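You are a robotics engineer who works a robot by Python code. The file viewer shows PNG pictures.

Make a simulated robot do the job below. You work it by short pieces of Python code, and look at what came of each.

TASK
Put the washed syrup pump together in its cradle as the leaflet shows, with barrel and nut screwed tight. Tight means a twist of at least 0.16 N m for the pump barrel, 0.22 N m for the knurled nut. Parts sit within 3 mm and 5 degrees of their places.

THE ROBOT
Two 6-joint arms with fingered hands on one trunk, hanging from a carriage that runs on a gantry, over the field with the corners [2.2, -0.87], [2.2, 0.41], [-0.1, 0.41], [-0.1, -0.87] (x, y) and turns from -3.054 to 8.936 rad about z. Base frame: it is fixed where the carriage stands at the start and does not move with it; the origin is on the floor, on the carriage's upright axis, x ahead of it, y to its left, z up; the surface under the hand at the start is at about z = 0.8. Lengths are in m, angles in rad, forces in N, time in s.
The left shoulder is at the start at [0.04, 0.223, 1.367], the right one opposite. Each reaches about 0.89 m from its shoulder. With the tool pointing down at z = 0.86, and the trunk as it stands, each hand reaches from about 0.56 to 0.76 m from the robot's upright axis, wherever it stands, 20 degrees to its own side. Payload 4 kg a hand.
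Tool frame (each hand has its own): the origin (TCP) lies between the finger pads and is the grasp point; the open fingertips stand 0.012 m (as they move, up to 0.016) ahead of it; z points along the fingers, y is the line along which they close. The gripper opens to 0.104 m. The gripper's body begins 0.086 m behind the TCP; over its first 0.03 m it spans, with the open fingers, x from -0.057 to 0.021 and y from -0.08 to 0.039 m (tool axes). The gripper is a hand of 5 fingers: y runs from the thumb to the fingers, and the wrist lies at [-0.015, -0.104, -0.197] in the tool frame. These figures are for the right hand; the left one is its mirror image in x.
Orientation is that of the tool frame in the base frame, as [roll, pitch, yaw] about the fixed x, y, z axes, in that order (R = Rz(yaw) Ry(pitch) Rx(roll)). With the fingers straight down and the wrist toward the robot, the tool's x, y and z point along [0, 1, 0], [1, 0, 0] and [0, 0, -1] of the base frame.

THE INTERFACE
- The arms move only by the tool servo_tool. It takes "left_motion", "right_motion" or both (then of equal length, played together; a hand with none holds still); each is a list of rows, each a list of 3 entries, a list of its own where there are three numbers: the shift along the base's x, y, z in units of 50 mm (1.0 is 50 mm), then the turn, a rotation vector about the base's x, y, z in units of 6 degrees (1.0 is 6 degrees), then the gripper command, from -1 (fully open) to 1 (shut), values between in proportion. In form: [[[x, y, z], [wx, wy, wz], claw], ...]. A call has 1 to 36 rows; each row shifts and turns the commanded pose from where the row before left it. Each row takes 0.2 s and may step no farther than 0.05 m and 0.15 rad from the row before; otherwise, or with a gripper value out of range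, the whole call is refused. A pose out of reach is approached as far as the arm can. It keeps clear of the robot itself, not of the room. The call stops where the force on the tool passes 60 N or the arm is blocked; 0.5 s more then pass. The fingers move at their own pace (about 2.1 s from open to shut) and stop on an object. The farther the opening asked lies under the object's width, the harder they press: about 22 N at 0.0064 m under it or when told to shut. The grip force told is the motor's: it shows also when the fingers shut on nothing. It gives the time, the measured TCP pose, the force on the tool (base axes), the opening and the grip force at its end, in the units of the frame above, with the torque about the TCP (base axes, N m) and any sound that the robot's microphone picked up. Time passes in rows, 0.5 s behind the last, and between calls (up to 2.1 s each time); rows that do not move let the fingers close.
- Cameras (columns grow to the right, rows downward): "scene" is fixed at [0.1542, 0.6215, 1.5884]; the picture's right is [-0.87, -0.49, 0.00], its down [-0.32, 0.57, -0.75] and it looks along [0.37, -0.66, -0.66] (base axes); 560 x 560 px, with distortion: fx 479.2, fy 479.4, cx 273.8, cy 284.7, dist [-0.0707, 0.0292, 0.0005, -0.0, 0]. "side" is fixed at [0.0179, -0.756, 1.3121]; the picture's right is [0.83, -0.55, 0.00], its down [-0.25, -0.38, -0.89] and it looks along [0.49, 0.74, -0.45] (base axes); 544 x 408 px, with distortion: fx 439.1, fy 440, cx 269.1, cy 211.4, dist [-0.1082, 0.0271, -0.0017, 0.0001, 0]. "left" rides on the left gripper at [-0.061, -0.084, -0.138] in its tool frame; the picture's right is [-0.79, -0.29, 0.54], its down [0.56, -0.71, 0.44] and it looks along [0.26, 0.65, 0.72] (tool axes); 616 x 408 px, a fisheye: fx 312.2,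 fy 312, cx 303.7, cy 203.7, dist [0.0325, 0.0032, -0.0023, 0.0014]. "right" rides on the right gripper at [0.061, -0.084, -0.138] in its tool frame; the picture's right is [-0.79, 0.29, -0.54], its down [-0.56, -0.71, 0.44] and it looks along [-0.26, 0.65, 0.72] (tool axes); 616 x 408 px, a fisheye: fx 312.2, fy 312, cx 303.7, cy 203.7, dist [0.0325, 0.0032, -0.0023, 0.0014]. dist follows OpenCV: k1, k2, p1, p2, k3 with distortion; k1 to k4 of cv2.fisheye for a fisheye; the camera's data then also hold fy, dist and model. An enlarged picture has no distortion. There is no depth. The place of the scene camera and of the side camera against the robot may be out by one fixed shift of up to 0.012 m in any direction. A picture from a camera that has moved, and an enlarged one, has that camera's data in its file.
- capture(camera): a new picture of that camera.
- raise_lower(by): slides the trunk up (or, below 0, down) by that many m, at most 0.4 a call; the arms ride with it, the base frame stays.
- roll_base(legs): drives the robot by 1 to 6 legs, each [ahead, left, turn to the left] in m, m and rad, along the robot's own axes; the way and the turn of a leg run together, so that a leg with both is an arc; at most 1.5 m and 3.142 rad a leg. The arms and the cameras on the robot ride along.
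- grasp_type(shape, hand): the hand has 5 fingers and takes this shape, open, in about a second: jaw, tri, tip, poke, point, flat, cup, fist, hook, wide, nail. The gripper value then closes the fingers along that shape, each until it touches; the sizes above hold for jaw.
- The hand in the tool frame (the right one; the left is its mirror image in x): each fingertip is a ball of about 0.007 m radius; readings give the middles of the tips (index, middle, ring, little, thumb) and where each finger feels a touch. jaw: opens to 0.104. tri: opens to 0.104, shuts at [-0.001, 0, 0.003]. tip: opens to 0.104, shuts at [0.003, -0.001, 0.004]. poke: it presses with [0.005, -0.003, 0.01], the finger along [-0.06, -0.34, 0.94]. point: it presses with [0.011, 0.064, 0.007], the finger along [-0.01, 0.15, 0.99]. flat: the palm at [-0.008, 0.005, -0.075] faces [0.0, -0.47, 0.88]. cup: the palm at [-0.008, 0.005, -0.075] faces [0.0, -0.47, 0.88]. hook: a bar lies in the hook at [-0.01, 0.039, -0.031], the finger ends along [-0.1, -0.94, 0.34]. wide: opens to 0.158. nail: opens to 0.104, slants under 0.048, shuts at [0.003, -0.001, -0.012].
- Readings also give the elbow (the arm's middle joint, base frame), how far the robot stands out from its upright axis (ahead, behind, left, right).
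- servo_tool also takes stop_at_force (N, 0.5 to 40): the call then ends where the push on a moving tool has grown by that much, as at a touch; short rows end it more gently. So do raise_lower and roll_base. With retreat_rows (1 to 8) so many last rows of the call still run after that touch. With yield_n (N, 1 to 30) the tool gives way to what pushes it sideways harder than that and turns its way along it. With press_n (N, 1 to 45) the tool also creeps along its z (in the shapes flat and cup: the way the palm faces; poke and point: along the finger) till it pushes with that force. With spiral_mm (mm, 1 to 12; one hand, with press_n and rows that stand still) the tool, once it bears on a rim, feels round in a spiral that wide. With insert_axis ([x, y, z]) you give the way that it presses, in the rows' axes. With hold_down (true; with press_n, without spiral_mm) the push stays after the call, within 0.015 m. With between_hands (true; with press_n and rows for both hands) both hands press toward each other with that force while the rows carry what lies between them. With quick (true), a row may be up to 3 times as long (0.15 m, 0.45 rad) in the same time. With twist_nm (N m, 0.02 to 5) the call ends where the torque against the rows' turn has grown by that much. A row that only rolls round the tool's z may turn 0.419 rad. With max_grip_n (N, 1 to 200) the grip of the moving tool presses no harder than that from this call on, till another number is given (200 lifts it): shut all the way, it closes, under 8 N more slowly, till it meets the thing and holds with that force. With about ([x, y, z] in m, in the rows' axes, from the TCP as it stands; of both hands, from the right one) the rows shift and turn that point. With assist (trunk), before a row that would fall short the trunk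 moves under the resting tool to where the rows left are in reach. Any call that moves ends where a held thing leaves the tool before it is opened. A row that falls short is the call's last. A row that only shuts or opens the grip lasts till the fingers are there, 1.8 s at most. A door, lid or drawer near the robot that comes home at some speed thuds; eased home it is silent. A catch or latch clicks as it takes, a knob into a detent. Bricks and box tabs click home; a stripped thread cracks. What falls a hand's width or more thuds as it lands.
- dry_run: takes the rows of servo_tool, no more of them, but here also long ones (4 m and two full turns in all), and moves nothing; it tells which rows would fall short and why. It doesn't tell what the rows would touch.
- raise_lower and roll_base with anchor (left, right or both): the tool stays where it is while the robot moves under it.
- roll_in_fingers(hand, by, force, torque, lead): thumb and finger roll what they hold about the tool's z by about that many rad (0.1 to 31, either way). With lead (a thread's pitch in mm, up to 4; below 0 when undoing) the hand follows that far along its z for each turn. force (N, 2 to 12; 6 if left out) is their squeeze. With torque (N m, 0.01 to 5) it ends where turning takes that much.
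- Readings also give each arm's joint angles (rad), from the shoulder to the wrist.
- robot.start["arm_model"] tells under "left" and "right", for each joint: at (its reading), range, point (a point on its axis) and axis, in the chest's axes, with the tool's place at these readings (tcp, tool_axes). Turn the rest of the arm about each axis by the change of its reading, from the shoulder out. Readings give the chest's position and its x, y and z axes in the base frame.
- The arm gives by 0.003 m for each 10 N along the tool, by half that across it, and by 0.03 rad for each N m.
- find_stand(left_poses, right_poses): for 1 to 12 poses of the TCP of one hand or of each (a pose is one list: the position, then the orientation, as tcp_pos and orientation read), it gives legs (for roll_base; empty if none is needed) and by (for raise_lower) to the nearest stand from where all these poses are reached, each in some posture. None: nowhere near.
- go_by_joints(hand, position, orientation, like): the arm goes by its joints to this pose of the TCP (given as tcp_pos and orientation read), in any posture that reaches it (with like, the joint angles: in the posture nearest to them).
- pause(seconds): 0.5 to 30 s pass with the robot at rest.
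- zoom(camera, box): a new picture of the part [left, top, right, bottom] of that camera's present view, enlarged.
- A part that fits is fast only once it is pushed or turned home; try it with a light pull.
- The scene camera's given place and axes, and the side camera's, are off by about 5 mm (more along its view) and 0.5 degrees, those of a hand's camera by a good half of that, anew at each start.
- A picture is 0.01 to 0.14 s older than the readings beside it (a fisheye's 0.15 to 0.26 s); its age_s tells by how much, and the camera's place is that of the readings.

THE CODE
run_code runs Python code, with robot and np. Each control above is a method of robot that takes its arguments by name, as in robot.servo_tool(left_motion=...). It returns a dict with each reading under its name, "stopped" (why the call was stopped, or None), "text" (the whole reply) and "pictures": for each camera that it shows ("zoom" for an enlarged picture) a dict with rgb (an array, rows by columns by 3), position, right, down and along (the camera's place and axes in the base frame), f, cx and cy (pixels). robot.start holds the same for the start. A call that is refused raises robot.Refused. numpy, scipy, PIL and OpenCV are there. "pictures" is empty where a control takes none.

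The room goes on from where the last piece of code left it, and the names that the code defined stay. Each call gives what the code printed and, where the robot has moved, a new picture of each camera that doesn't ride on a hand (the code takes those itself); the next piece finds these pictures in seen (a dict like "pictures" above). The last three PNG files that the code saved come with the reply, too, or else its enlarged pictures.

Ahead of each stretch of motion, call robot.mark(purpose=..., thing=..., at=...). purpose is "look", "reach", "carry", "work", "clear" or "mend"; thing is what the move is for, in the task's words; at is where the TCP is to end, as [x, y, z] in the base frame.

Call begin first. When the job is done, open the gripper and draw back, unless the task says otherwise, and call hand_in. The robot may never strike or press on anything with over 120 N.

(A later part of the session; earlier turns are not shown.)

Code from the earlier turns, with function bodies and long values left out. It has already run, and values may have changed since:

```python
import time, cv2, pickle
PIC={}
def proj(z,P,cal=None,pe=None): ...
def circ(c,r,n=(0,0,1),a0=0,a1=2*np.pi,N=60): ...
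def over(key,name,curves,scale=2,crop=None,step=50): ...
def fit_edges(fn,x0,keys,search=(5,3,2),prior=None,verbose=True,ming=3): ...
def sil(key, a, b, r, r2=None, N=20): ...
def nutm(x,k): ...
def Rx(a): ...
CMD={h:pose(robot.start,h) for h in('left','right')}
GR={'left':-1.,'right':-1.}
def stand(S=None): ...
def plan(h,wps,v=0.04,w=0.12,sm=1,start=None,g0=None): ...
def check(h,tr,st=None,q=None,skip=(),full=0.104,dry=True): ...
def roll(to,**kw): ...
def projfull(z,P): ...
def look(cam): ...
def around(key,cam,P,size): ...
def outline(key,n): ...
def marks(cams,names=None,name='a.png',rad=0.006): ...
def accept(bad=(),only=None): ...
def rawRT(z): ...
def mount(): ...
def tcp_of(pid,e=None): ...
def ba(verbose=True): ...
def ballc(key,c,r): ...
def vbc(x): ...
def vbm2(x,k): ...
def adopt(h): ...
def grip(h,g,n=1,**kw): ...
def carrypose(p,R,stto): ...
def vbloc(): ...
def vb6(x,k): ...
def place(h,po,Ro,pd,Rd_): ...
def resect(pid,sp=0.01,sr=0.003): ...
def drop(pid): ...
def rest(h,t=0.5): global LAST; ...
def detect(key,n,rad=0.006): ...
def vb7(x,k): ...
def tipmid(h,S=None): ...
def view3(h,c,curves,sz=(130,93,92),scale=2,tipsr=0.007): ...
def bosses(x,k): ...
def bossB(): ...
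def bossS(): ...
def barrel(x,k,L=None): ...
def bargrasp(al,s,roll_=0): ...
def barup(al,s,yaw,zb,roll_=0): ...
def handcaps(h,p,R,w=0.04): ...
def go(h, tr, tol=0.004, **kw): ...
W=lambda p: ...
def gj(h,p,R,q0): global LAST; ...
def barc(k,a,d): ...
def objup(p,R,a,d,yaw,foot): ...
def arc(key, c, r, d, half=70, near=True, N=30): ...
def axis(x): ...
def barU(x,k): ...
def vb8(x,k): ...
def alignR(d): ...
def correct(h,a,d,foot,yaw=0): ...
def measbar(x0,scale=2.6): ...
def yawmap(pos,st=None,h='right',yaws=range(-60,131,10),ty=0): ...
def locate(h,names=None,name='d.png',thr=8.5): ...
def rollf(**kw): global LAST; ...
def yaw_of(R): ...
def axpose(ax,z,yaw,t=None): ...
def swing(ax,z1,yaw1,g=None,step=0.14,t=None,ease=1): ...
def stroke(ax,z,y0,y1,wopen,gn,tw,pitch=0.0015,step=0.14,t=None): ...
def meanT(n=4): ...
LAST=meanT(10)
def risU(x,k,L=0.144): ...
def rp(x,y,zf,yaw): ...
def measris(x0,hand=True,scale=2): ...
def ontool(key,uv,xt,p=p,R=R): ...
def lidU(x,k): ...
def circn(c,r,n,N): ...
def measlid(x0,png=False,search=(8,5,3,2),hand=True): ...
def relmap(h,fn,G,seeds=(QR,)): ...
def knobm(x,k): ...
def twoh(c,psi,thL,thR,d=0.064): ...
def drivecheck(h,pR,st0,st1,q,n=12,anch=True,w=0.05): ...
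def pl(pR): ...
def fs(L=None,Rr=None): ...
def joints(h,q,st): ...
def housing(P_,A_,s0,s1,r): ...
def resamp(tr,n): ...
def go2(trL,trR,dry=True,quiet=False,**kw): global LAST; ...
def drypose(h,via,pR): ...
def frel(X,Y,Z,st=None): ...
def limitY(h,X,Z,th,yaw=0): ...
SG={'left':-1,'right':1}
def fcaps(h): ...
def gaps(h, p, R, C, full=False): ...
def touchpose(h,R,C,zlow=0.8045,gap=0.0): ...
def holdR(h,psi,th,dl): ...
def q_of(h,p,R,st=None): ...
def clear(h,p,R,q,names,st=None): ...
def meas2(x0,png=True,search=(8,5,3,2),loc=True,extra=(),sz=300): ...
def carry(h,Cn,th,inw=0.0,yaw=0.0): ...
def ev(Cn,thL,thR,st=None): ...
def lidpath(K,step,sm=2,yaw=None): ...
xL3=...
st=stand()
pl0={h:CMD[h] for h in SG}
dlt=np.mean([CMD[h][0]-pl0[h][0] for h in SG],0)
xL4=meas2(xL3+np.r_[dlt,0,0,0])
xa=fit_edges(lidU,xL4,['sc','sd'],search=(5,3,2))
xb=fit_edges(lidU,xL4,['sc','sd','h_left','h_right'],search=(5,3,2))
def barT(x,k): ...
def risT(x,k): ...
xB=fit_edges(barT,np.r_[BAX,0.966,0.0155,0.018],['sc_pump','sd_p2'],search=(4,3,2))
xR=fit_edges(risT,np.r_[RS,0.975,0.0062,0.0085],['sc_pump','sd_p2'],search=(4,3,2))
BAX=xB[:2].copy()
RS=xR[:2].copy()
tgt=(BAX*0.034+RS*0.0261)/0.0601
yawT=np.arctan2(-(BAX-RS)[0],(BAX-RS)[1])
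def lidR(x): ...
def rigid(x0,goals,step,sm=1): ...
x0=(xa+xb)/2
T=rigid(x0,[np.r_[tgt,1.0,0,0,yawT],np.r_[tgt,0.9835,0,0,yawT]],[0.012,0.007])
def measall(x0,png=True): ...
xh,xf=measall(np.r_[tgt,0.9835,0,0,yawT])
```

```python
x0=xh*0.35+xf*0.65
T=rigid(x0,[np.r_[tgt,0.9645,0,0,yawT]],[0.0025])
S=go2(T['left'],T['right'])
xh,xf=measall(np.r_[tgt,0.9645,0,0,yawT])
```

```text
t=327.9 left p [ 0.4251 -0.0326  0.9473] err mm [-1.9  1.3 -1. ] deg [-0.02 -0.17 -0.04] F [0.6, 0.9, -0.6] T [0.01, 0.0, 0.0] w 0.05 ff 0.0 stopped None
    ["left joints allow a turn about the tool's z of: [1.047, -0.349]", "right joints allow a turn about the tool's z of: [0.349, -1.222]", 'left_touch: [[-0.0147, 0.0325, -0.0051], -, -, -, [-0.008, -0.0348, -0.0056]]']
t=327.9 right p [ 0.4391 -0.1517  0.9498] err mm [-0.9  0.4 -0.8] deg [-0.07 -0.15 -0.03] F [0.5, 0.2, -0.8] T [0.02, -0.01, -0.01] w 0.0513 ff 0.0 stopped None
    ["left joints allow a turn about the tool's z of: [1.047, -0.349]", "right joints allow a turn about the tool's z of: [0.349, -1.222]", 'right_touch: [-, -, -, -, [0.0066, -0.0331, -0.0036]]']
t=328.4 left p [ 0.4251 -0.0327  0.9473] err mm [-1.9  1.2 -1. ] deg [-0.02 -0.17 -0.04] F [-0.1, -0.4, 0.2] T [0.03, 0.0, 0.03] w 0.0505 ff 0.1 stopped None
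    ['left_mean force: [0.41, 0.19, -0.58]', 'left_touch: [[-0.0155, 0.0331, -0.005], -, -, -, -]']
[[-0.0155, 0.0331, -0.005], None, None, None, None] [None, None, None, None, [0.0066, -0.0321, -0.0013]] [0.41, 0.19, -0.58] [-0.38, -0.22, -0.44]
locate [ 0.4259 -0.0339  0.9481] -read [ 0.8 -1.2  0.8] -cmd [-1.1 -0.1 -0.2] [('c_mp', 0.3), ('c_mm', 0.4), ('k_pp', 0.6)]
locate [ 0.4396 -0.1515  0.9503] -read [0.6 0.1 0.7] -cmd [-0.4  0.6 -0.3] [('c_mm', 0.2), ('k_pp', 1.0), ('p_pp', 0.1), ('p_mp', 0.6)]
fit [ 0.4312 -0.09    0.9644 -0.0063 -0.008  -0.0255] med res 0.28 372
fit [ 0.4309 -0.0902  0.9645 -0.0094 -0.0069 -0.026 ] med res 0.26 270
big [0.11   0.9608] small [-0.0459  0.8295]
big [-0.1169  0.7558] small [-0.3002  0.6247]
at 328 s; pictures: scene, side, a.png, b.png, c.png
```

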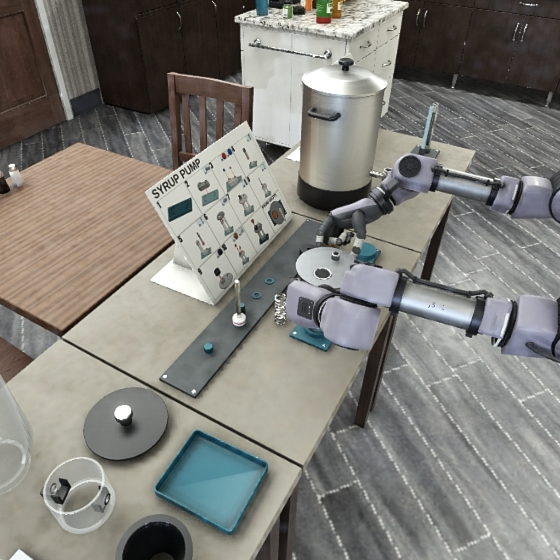

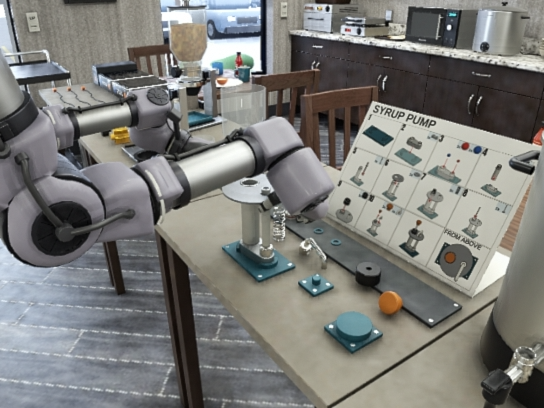

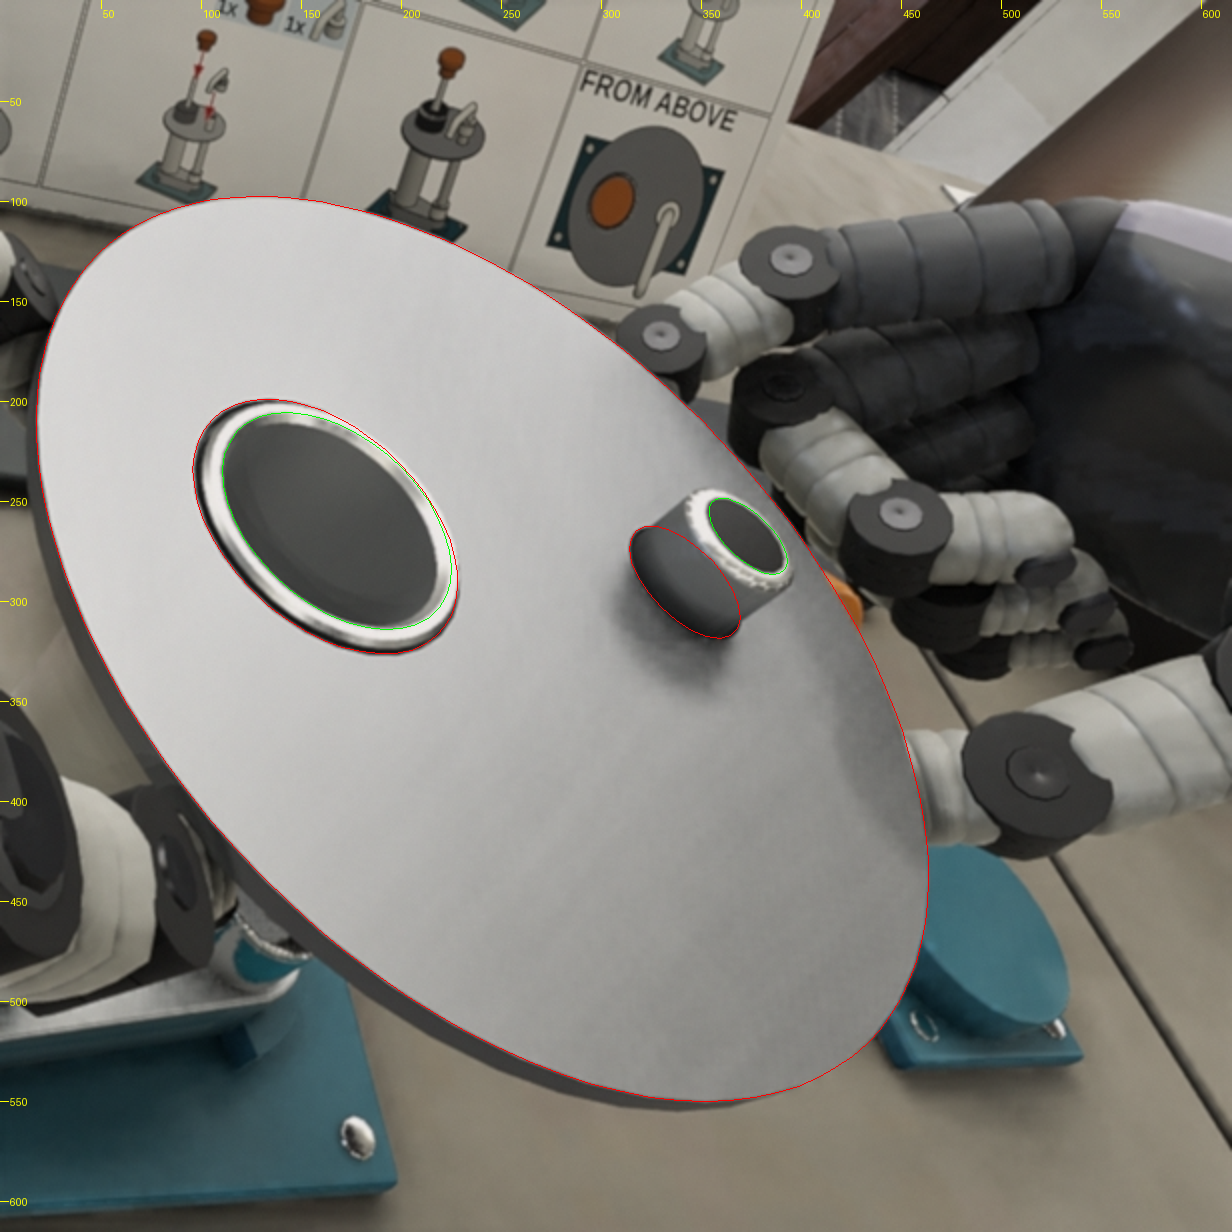

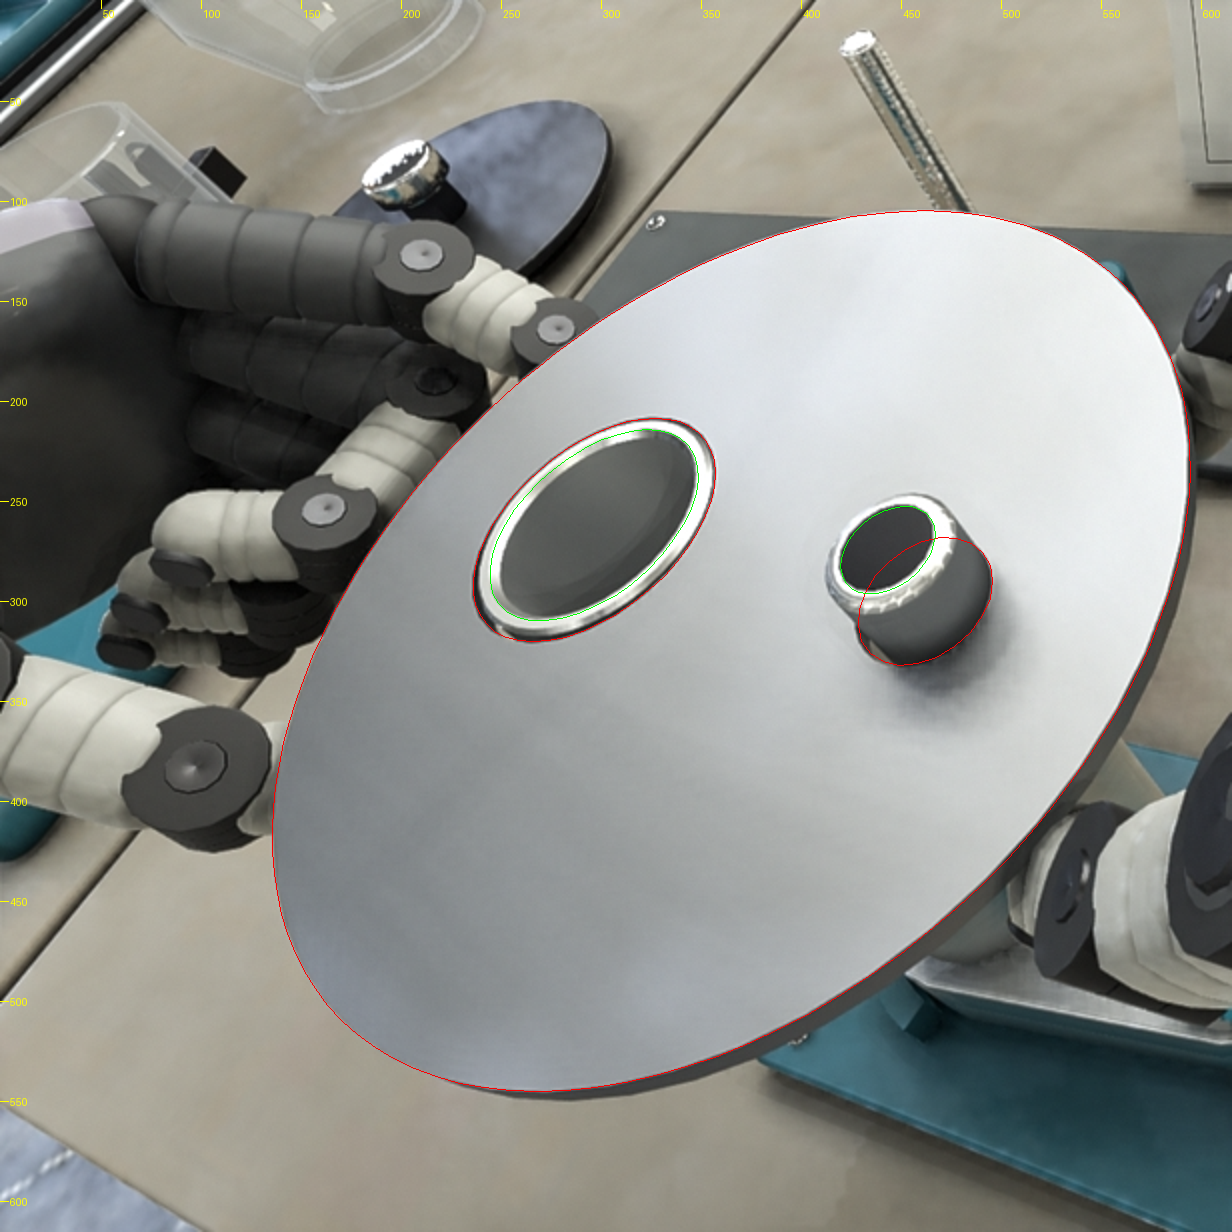

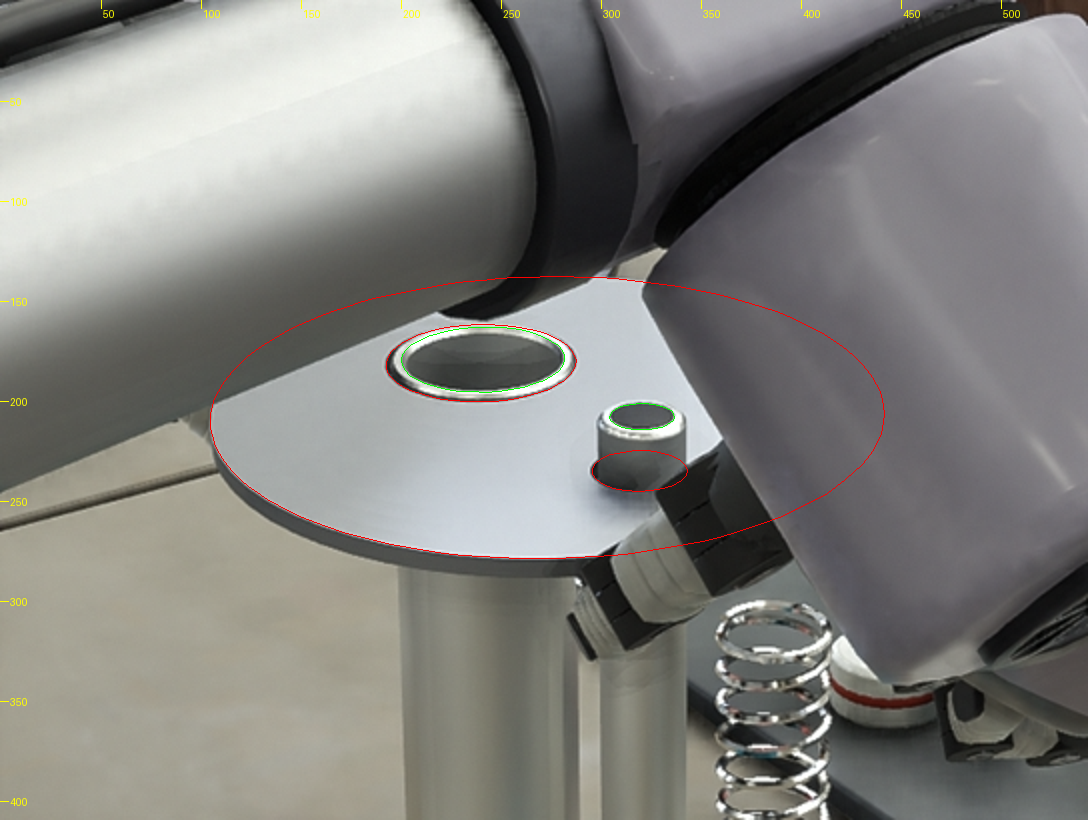

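```python
x0=xh*0.35+xf*0.65
T=rigid(x0,[np.r_[tgt,0.9425,0,0,yawT]],[0.004])
S=go2(T['left'],T['right'])
xh,xf=measall(np.r_[tgt,0.947,0,0,yawT])
```

```text
t=330.3 left p [ 0.4259 -0.0351  0.9241] err mm [ 0.1 -0.3 -1.7] deg [0.05 0.09 0.27] F [0.0, 0.4, 0.6] T [-0.02, 0.0, 0.02] w 0.0507 ff 0.1 stopped None
    ["left joints allow a turn about the tool's z of: [0.873, -0.349]", "right joints allow a turn about the tool's z of: [0.349, -1.047]"]
t=330.3 right p [ 0.4393 -0.1528  0.9282] err mm [-0.5 -0.5 -0.5] deg [-0.15 -0.31 -0.07] F [0.7, -0.9, 0.8] T [-0.03, 0.03, -0.03] w 0.0499 ff 0.0 stopped None
    ["left joints allow a turn about the tool's z of: [0.873, -0.349]", "right joints allow a turn about the tool's z of: [0.349, -1.047]"]
t=330.8 left p [ 0.4262 -0.0349  0.9244] err mm [ 0.4 -0.1 -1.4] deg [ 0.07 -0.    0.3 ] F [-0.1, 0.1, -0.1] T [-0.02, -0.02, -0.01] w 0.0507 ff 0.0 stopped None
    ['left_mean force: [0.63, -0.11, 0.37]']
None None [0.63, -0.11, 0.37] [-0.12, -0.44, -0.08]
locate [ 0.4261 -0.0348  0.9257] -read [-0.1  0.1  1.3] -cmd [ 0.4  0.  -0.1] [('c_mp', 0.2), ('c_mm', 0.4), ('k_pp', 0.2), ('k_mp', 0.4)]
locate [ 0.4397 -0.1521  0.9297] -read [0.4 0.6 1.4] -cmd [-0.1  0.2  0.9] [('c_mm', 0.4), ('k_pp', 0.5), ('p_mp', 0.2)]
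fit [ 0.4319 -0.0898  0.9468  0.0012 -0.002  -0.0232] med res 0.29 331
fit [ 0.4317 -0.0901  0.9467 -0.0001 -0.0015 -0.0191] med res 0.26 252
big [0.7578 1.1282] small [0.7361 0.9917]
big [0.4462 0.7639] small [0.6751 0.6221]
at 331 s; pictures: scene, side, a.png, b.png, c.png
```

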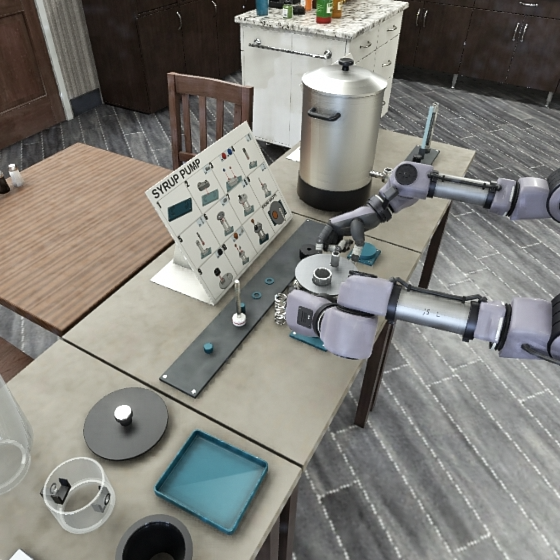

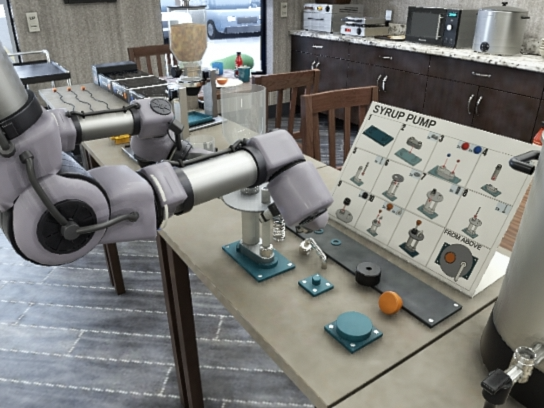

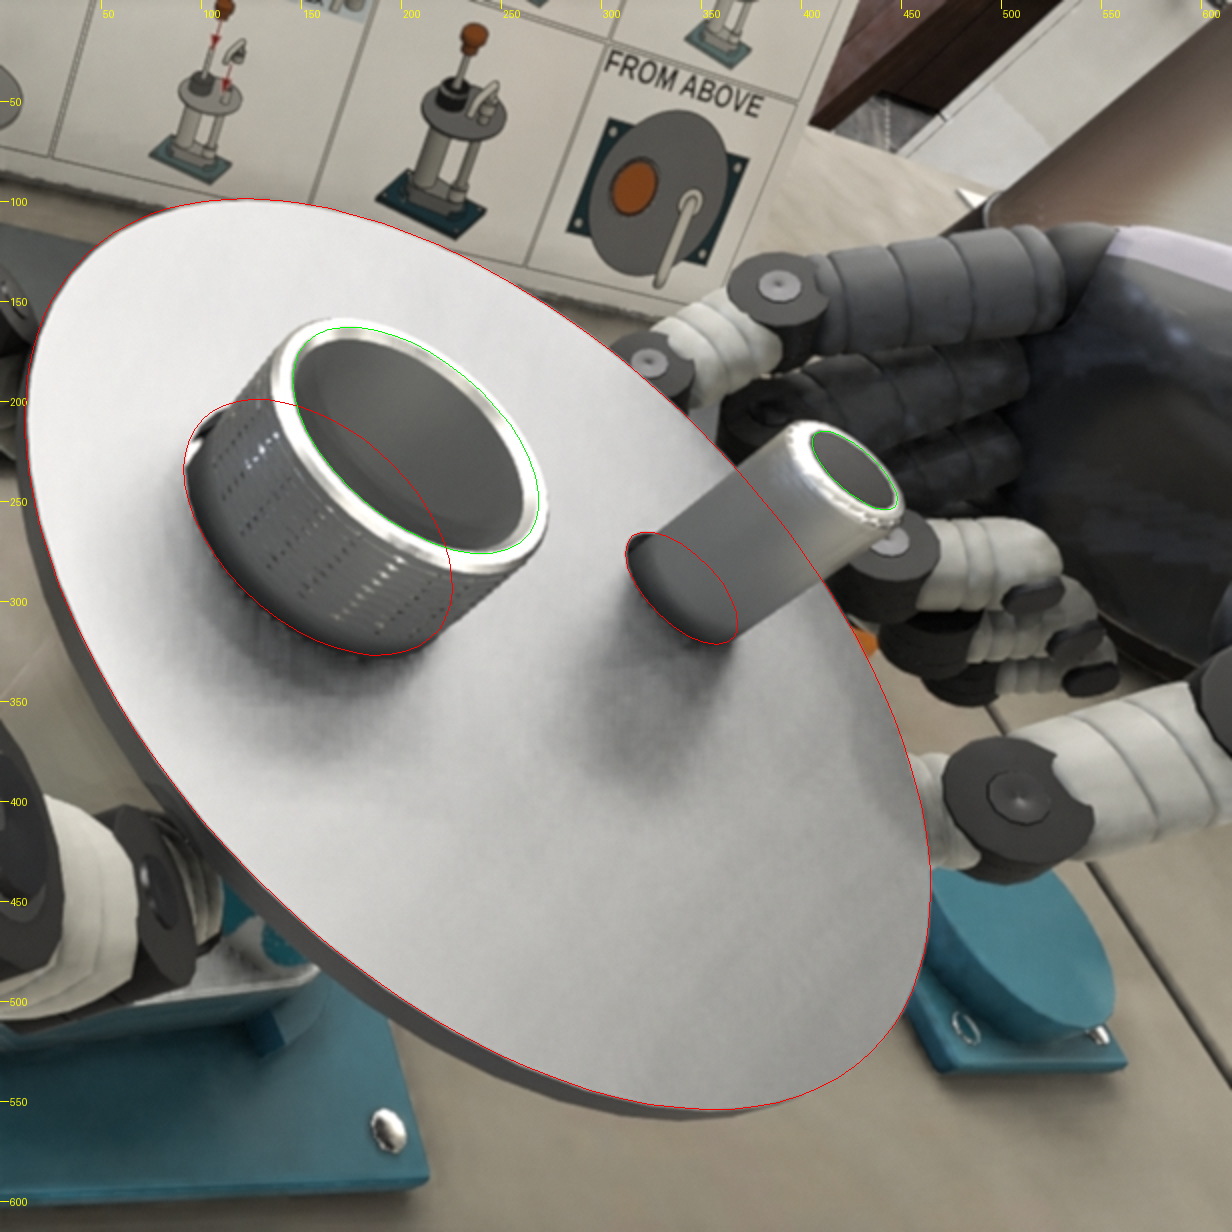

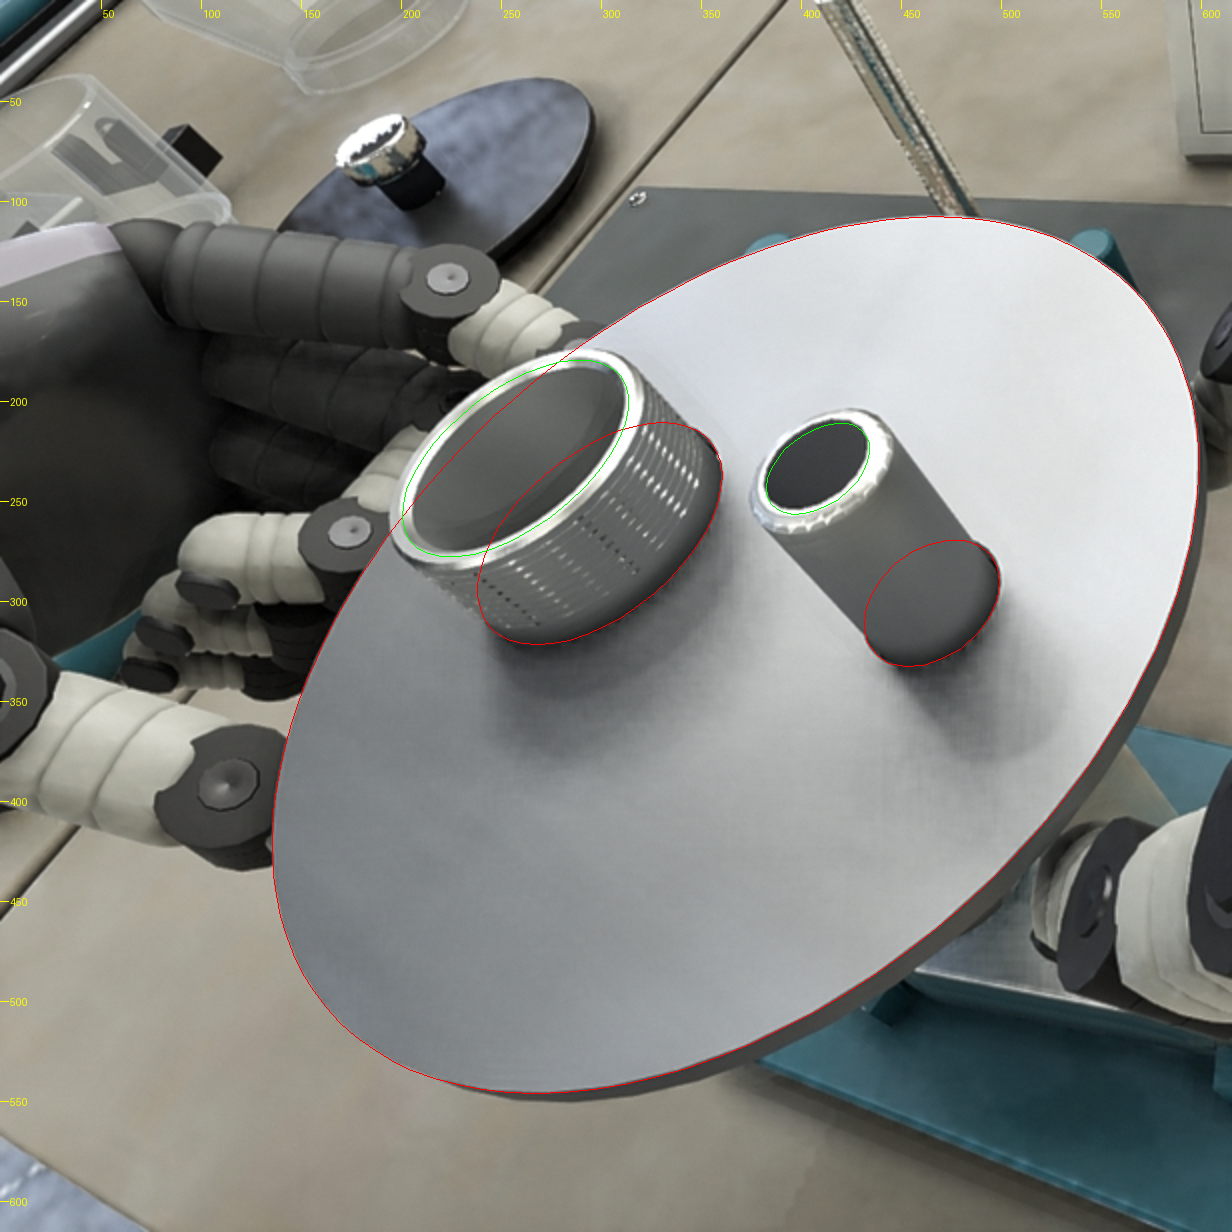

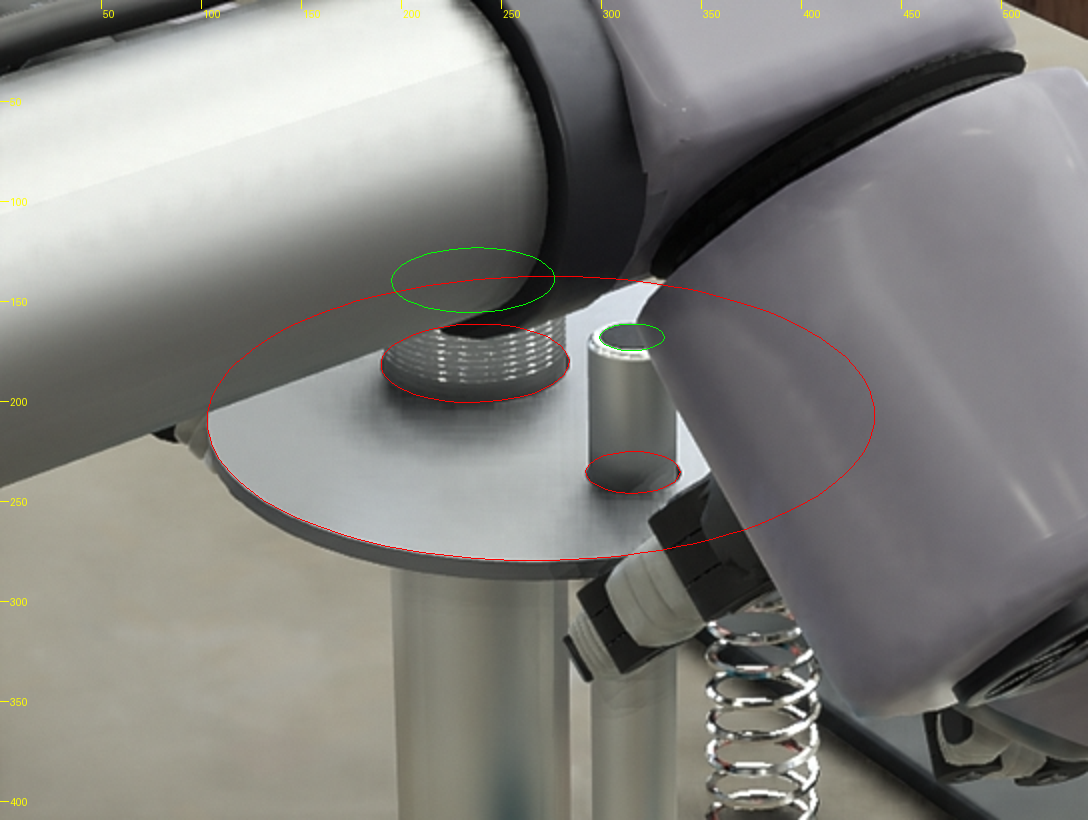

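```python
xLid=xf.copy()
def sprm(x,k):
    return [circ([x[0],x[1],x[2]],x[3],N=40)]
around('sd_sp2','side',np.array([0.517,-0.0475,0.84]),60)
for k,n in (('sd_sp2','a.png'),('sc_spring','b.png')):
    over(k,n,[(circ([0.5163,-0.0480,0.8735],0.0125),(255,0,0)),(circ([0.5163,-0.0480,0.8025],0.0125),(255,0,0))]+[(c,(0,255,0)) for c in sil(k,np.array([0.5163,-0.048,0.803]),np.array([0.5163,-0.048,0.873]),0.0135)],scale=2)
def pism(x,k):
    a=np.r_[x[:2],0.]; return sil(k,a+[0,0,0.835],a+[0,0,x[2]-0.004],x[3],N=30)+[circ(a+[0,0,x[2]],x[3]-0.0005,N=16)]+sil(k,a+[0,0,0.811],a+[0,0,0.819],x[4],N=8)
xP=fit_edges(pism,[0.5898,0.0065,0.929,0.0048,0.0148],['sd_piston','sc_piston'])
xN=fit_edges(nutm,[0.5616,-0.282,0.8334,0.0225,0.024],['sd_nut','sc_nut'])
over('sc_piston','c.png',[(c,(255,0,0)) for c in pism(xP,'sc_piston')],scale=2)
```

```text
fit [0.5905 0.0074 0.9294 0.0047 0.0146] med res 0.42 132
fit [ 0.5621 -0.2819  0.8333  0.0224  0.0241] med res 0.24 130
at 331 s; pictures: a.png, b.png, c.png
```

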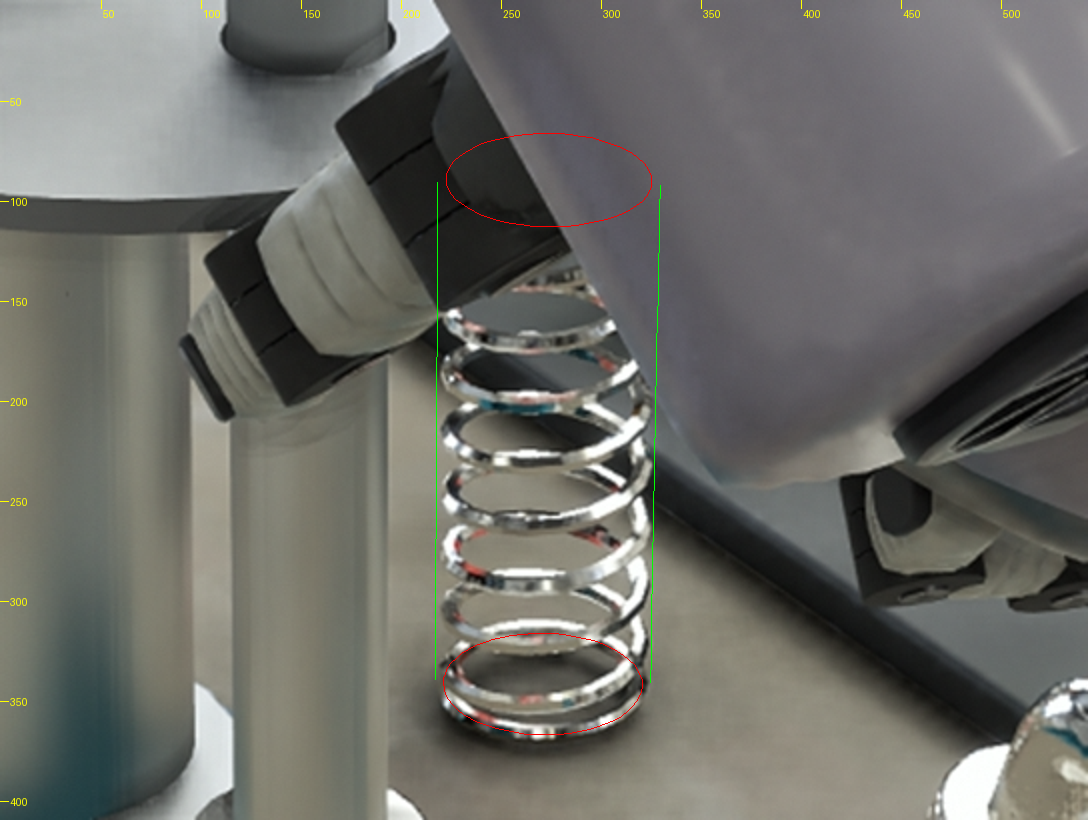

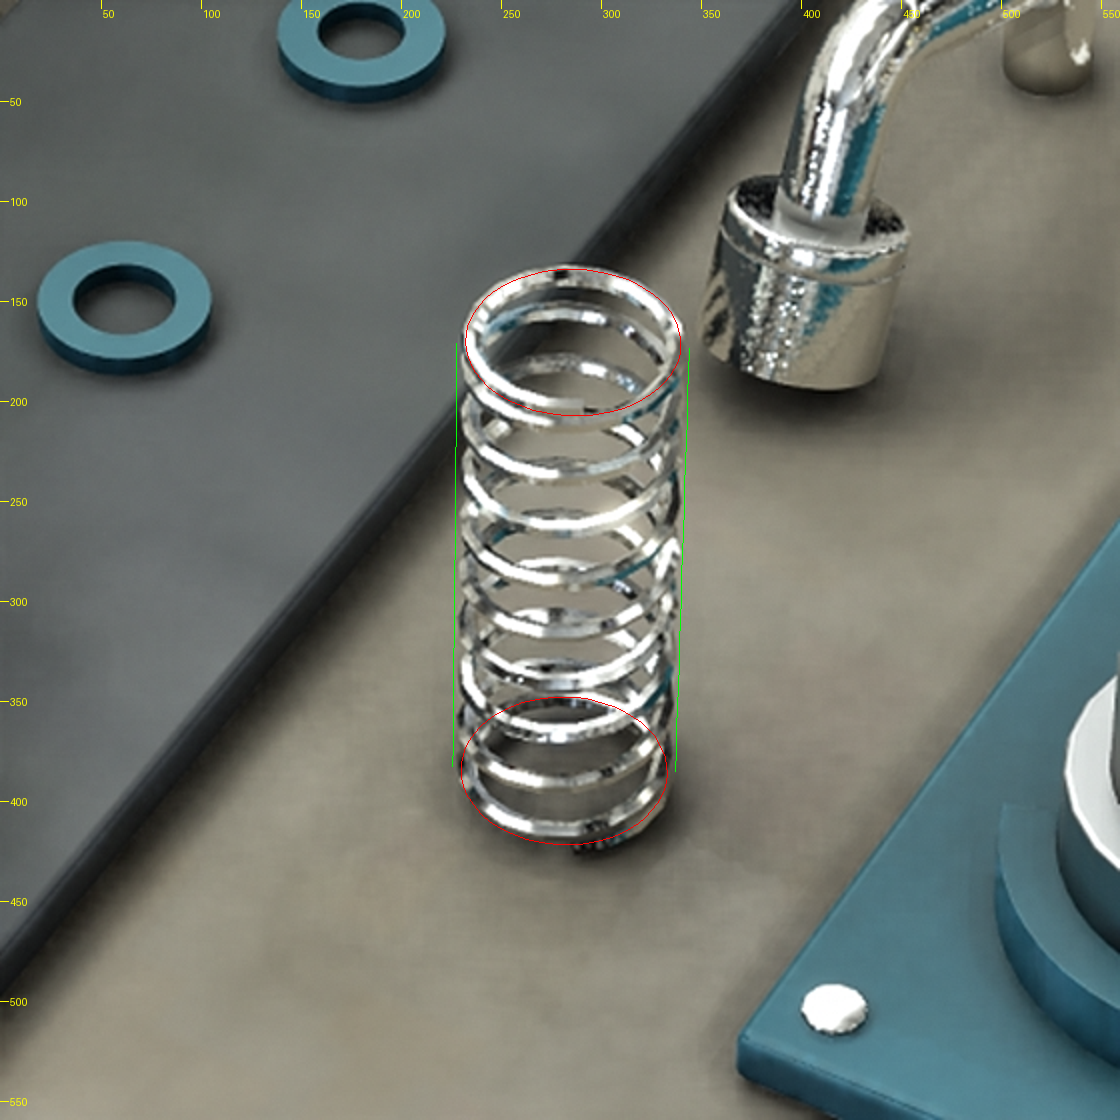

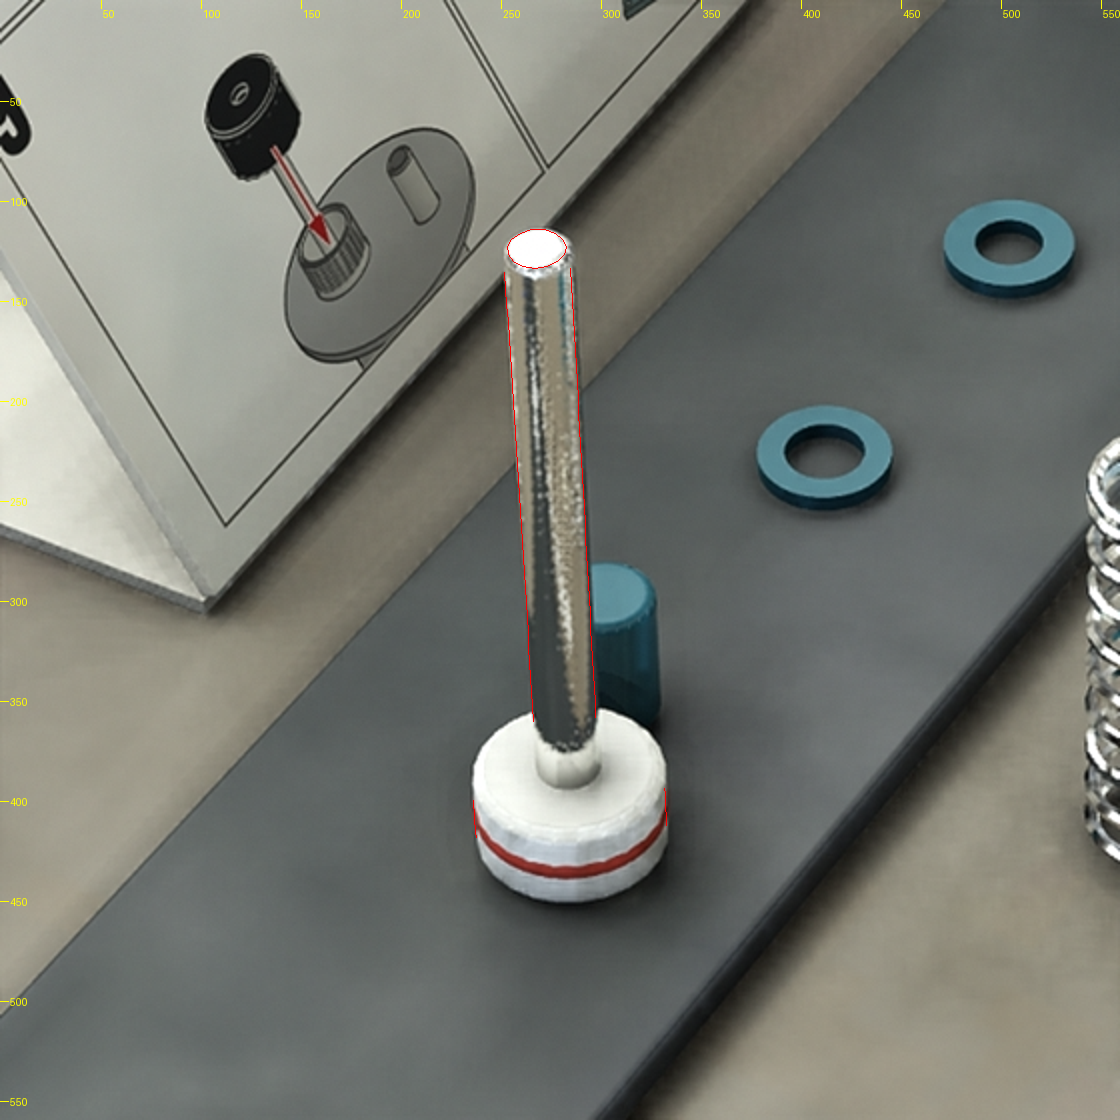

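```python
def kdir(x): return np.array([np.cos(x[3])*np.cos(x[4]),np.sin(x[3])*np.cos(x[4]),np.sin(x[4])])
def hullpts(k,P3,N=70):
    from scipy.spatial import ConvexHull
    uv=proj(k,P3); return P3[ConvexHull(uv).vertices]
def ring(c,d,r,N=48):
    a=np.cross(d,[0.1,0.2,1.]); a/=np.linalg.norm(a); b=np.cross(d,a); t=np.linspace(0,2*np.pi,N,endpoint=False); return c+r*(np.cos(t)[:,None]*a+np.sin(t)[:,None]*b)
def knobprof(x):
    rh,th,rn,L=x[5:9]; f=0.0025
    head=[(f*(1-np.cos(a)),rh-f+f*np.sin(a)) for a in np.linspace(0,np.pi/2,5)]+[(th-0.001,rh),(th,rh-0.001)]
    return head,[(th,rn),(L-0.0007,rn),(L,rn-0.0007)]
def knobmask(k,x,sc=1):
    im=PIC[k]['rgb']; H,W=im.shape[:2]; m=np.zeros((H*sc,W*sc),np.uint8); d=kdir(x)
    for prof in knobprof(x):
        P=np.vstack([ring(x[:3]+d*s,d,r) for s,r in prof]); uv=(proj(k,P)+0.5)*sc-0.5
        cv2.fillConvexPoly(m,cv2.convexHull((uv*16).astype(np.int32)),1,shift=4)
    return m
def orange(k):
    im=PIC[k]['rgb'].astype(float); r,g,b=im[...,0],im[...,1],im[...,2]; return ((r-b)/(r+b+10)>0.36)&(r>1.22*g)&(r>40)
import cv2
from scipy.optimize import minimize
def fitknob(x0,keys,free):
    O={k:orange(k) for k in keys}; x0=np.array(x0,float); scl=np.array([1,1,1,40,40,1,1,1,1])*0.001
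    def f(u):
        x=x0.copy(); x[free]+=u*scl[free]; return sum((knobmask(k,x)!=O[k]).sum()/max(O[k].sum(),1) for k in keys)
    s=minimize(f,np.zeros(len(free)),method='Powell',options=dict(xtol=0.02,ftol=1e-4,maxfev=3000)); x=x0.copy(); x[free]+=s.x*scl[free]; print('knob',x,s.fun/len(keys)); return x
look('side'); around('sd_kn2','side',np.array([0.537,-0.366,0.82]),50)
xK=fitknob([0.5255,-0.367,0.821,0,-0.05,0.019,0.012,0.012,0.027],['k_sc','k_h','sd_kn2'],list(range(9)))
def showknob(k,x,n):
    d=kdir(x); over(k,n,[(np.vstack([ring(x[:3]+d*s,d,r),ring(x[:3]+d*s,d,r)[:1]]),(0,0,255)) for s,r in ((0,x[5]-0.0025),(0.0025,x[5]),(x[6],x[5]),(x[8],x[7]))],scale=2)
showknob('k_sc',xK,'a.png'); showknob('sd_kn2',xK,'b.png')
around('sd_spout2','side',np.array([0.525,-0.17,0.825]),75); over('sd_spout2','c.png',[],scale=2)
```

```text
knob [ 0.5247 -0.3669  0.823   0.052  -0.412   0.0197  0.0121  0.0127  0.0285] 0.0701652876818974
at 331 s; pictures: a.png, b.png, c.png
```

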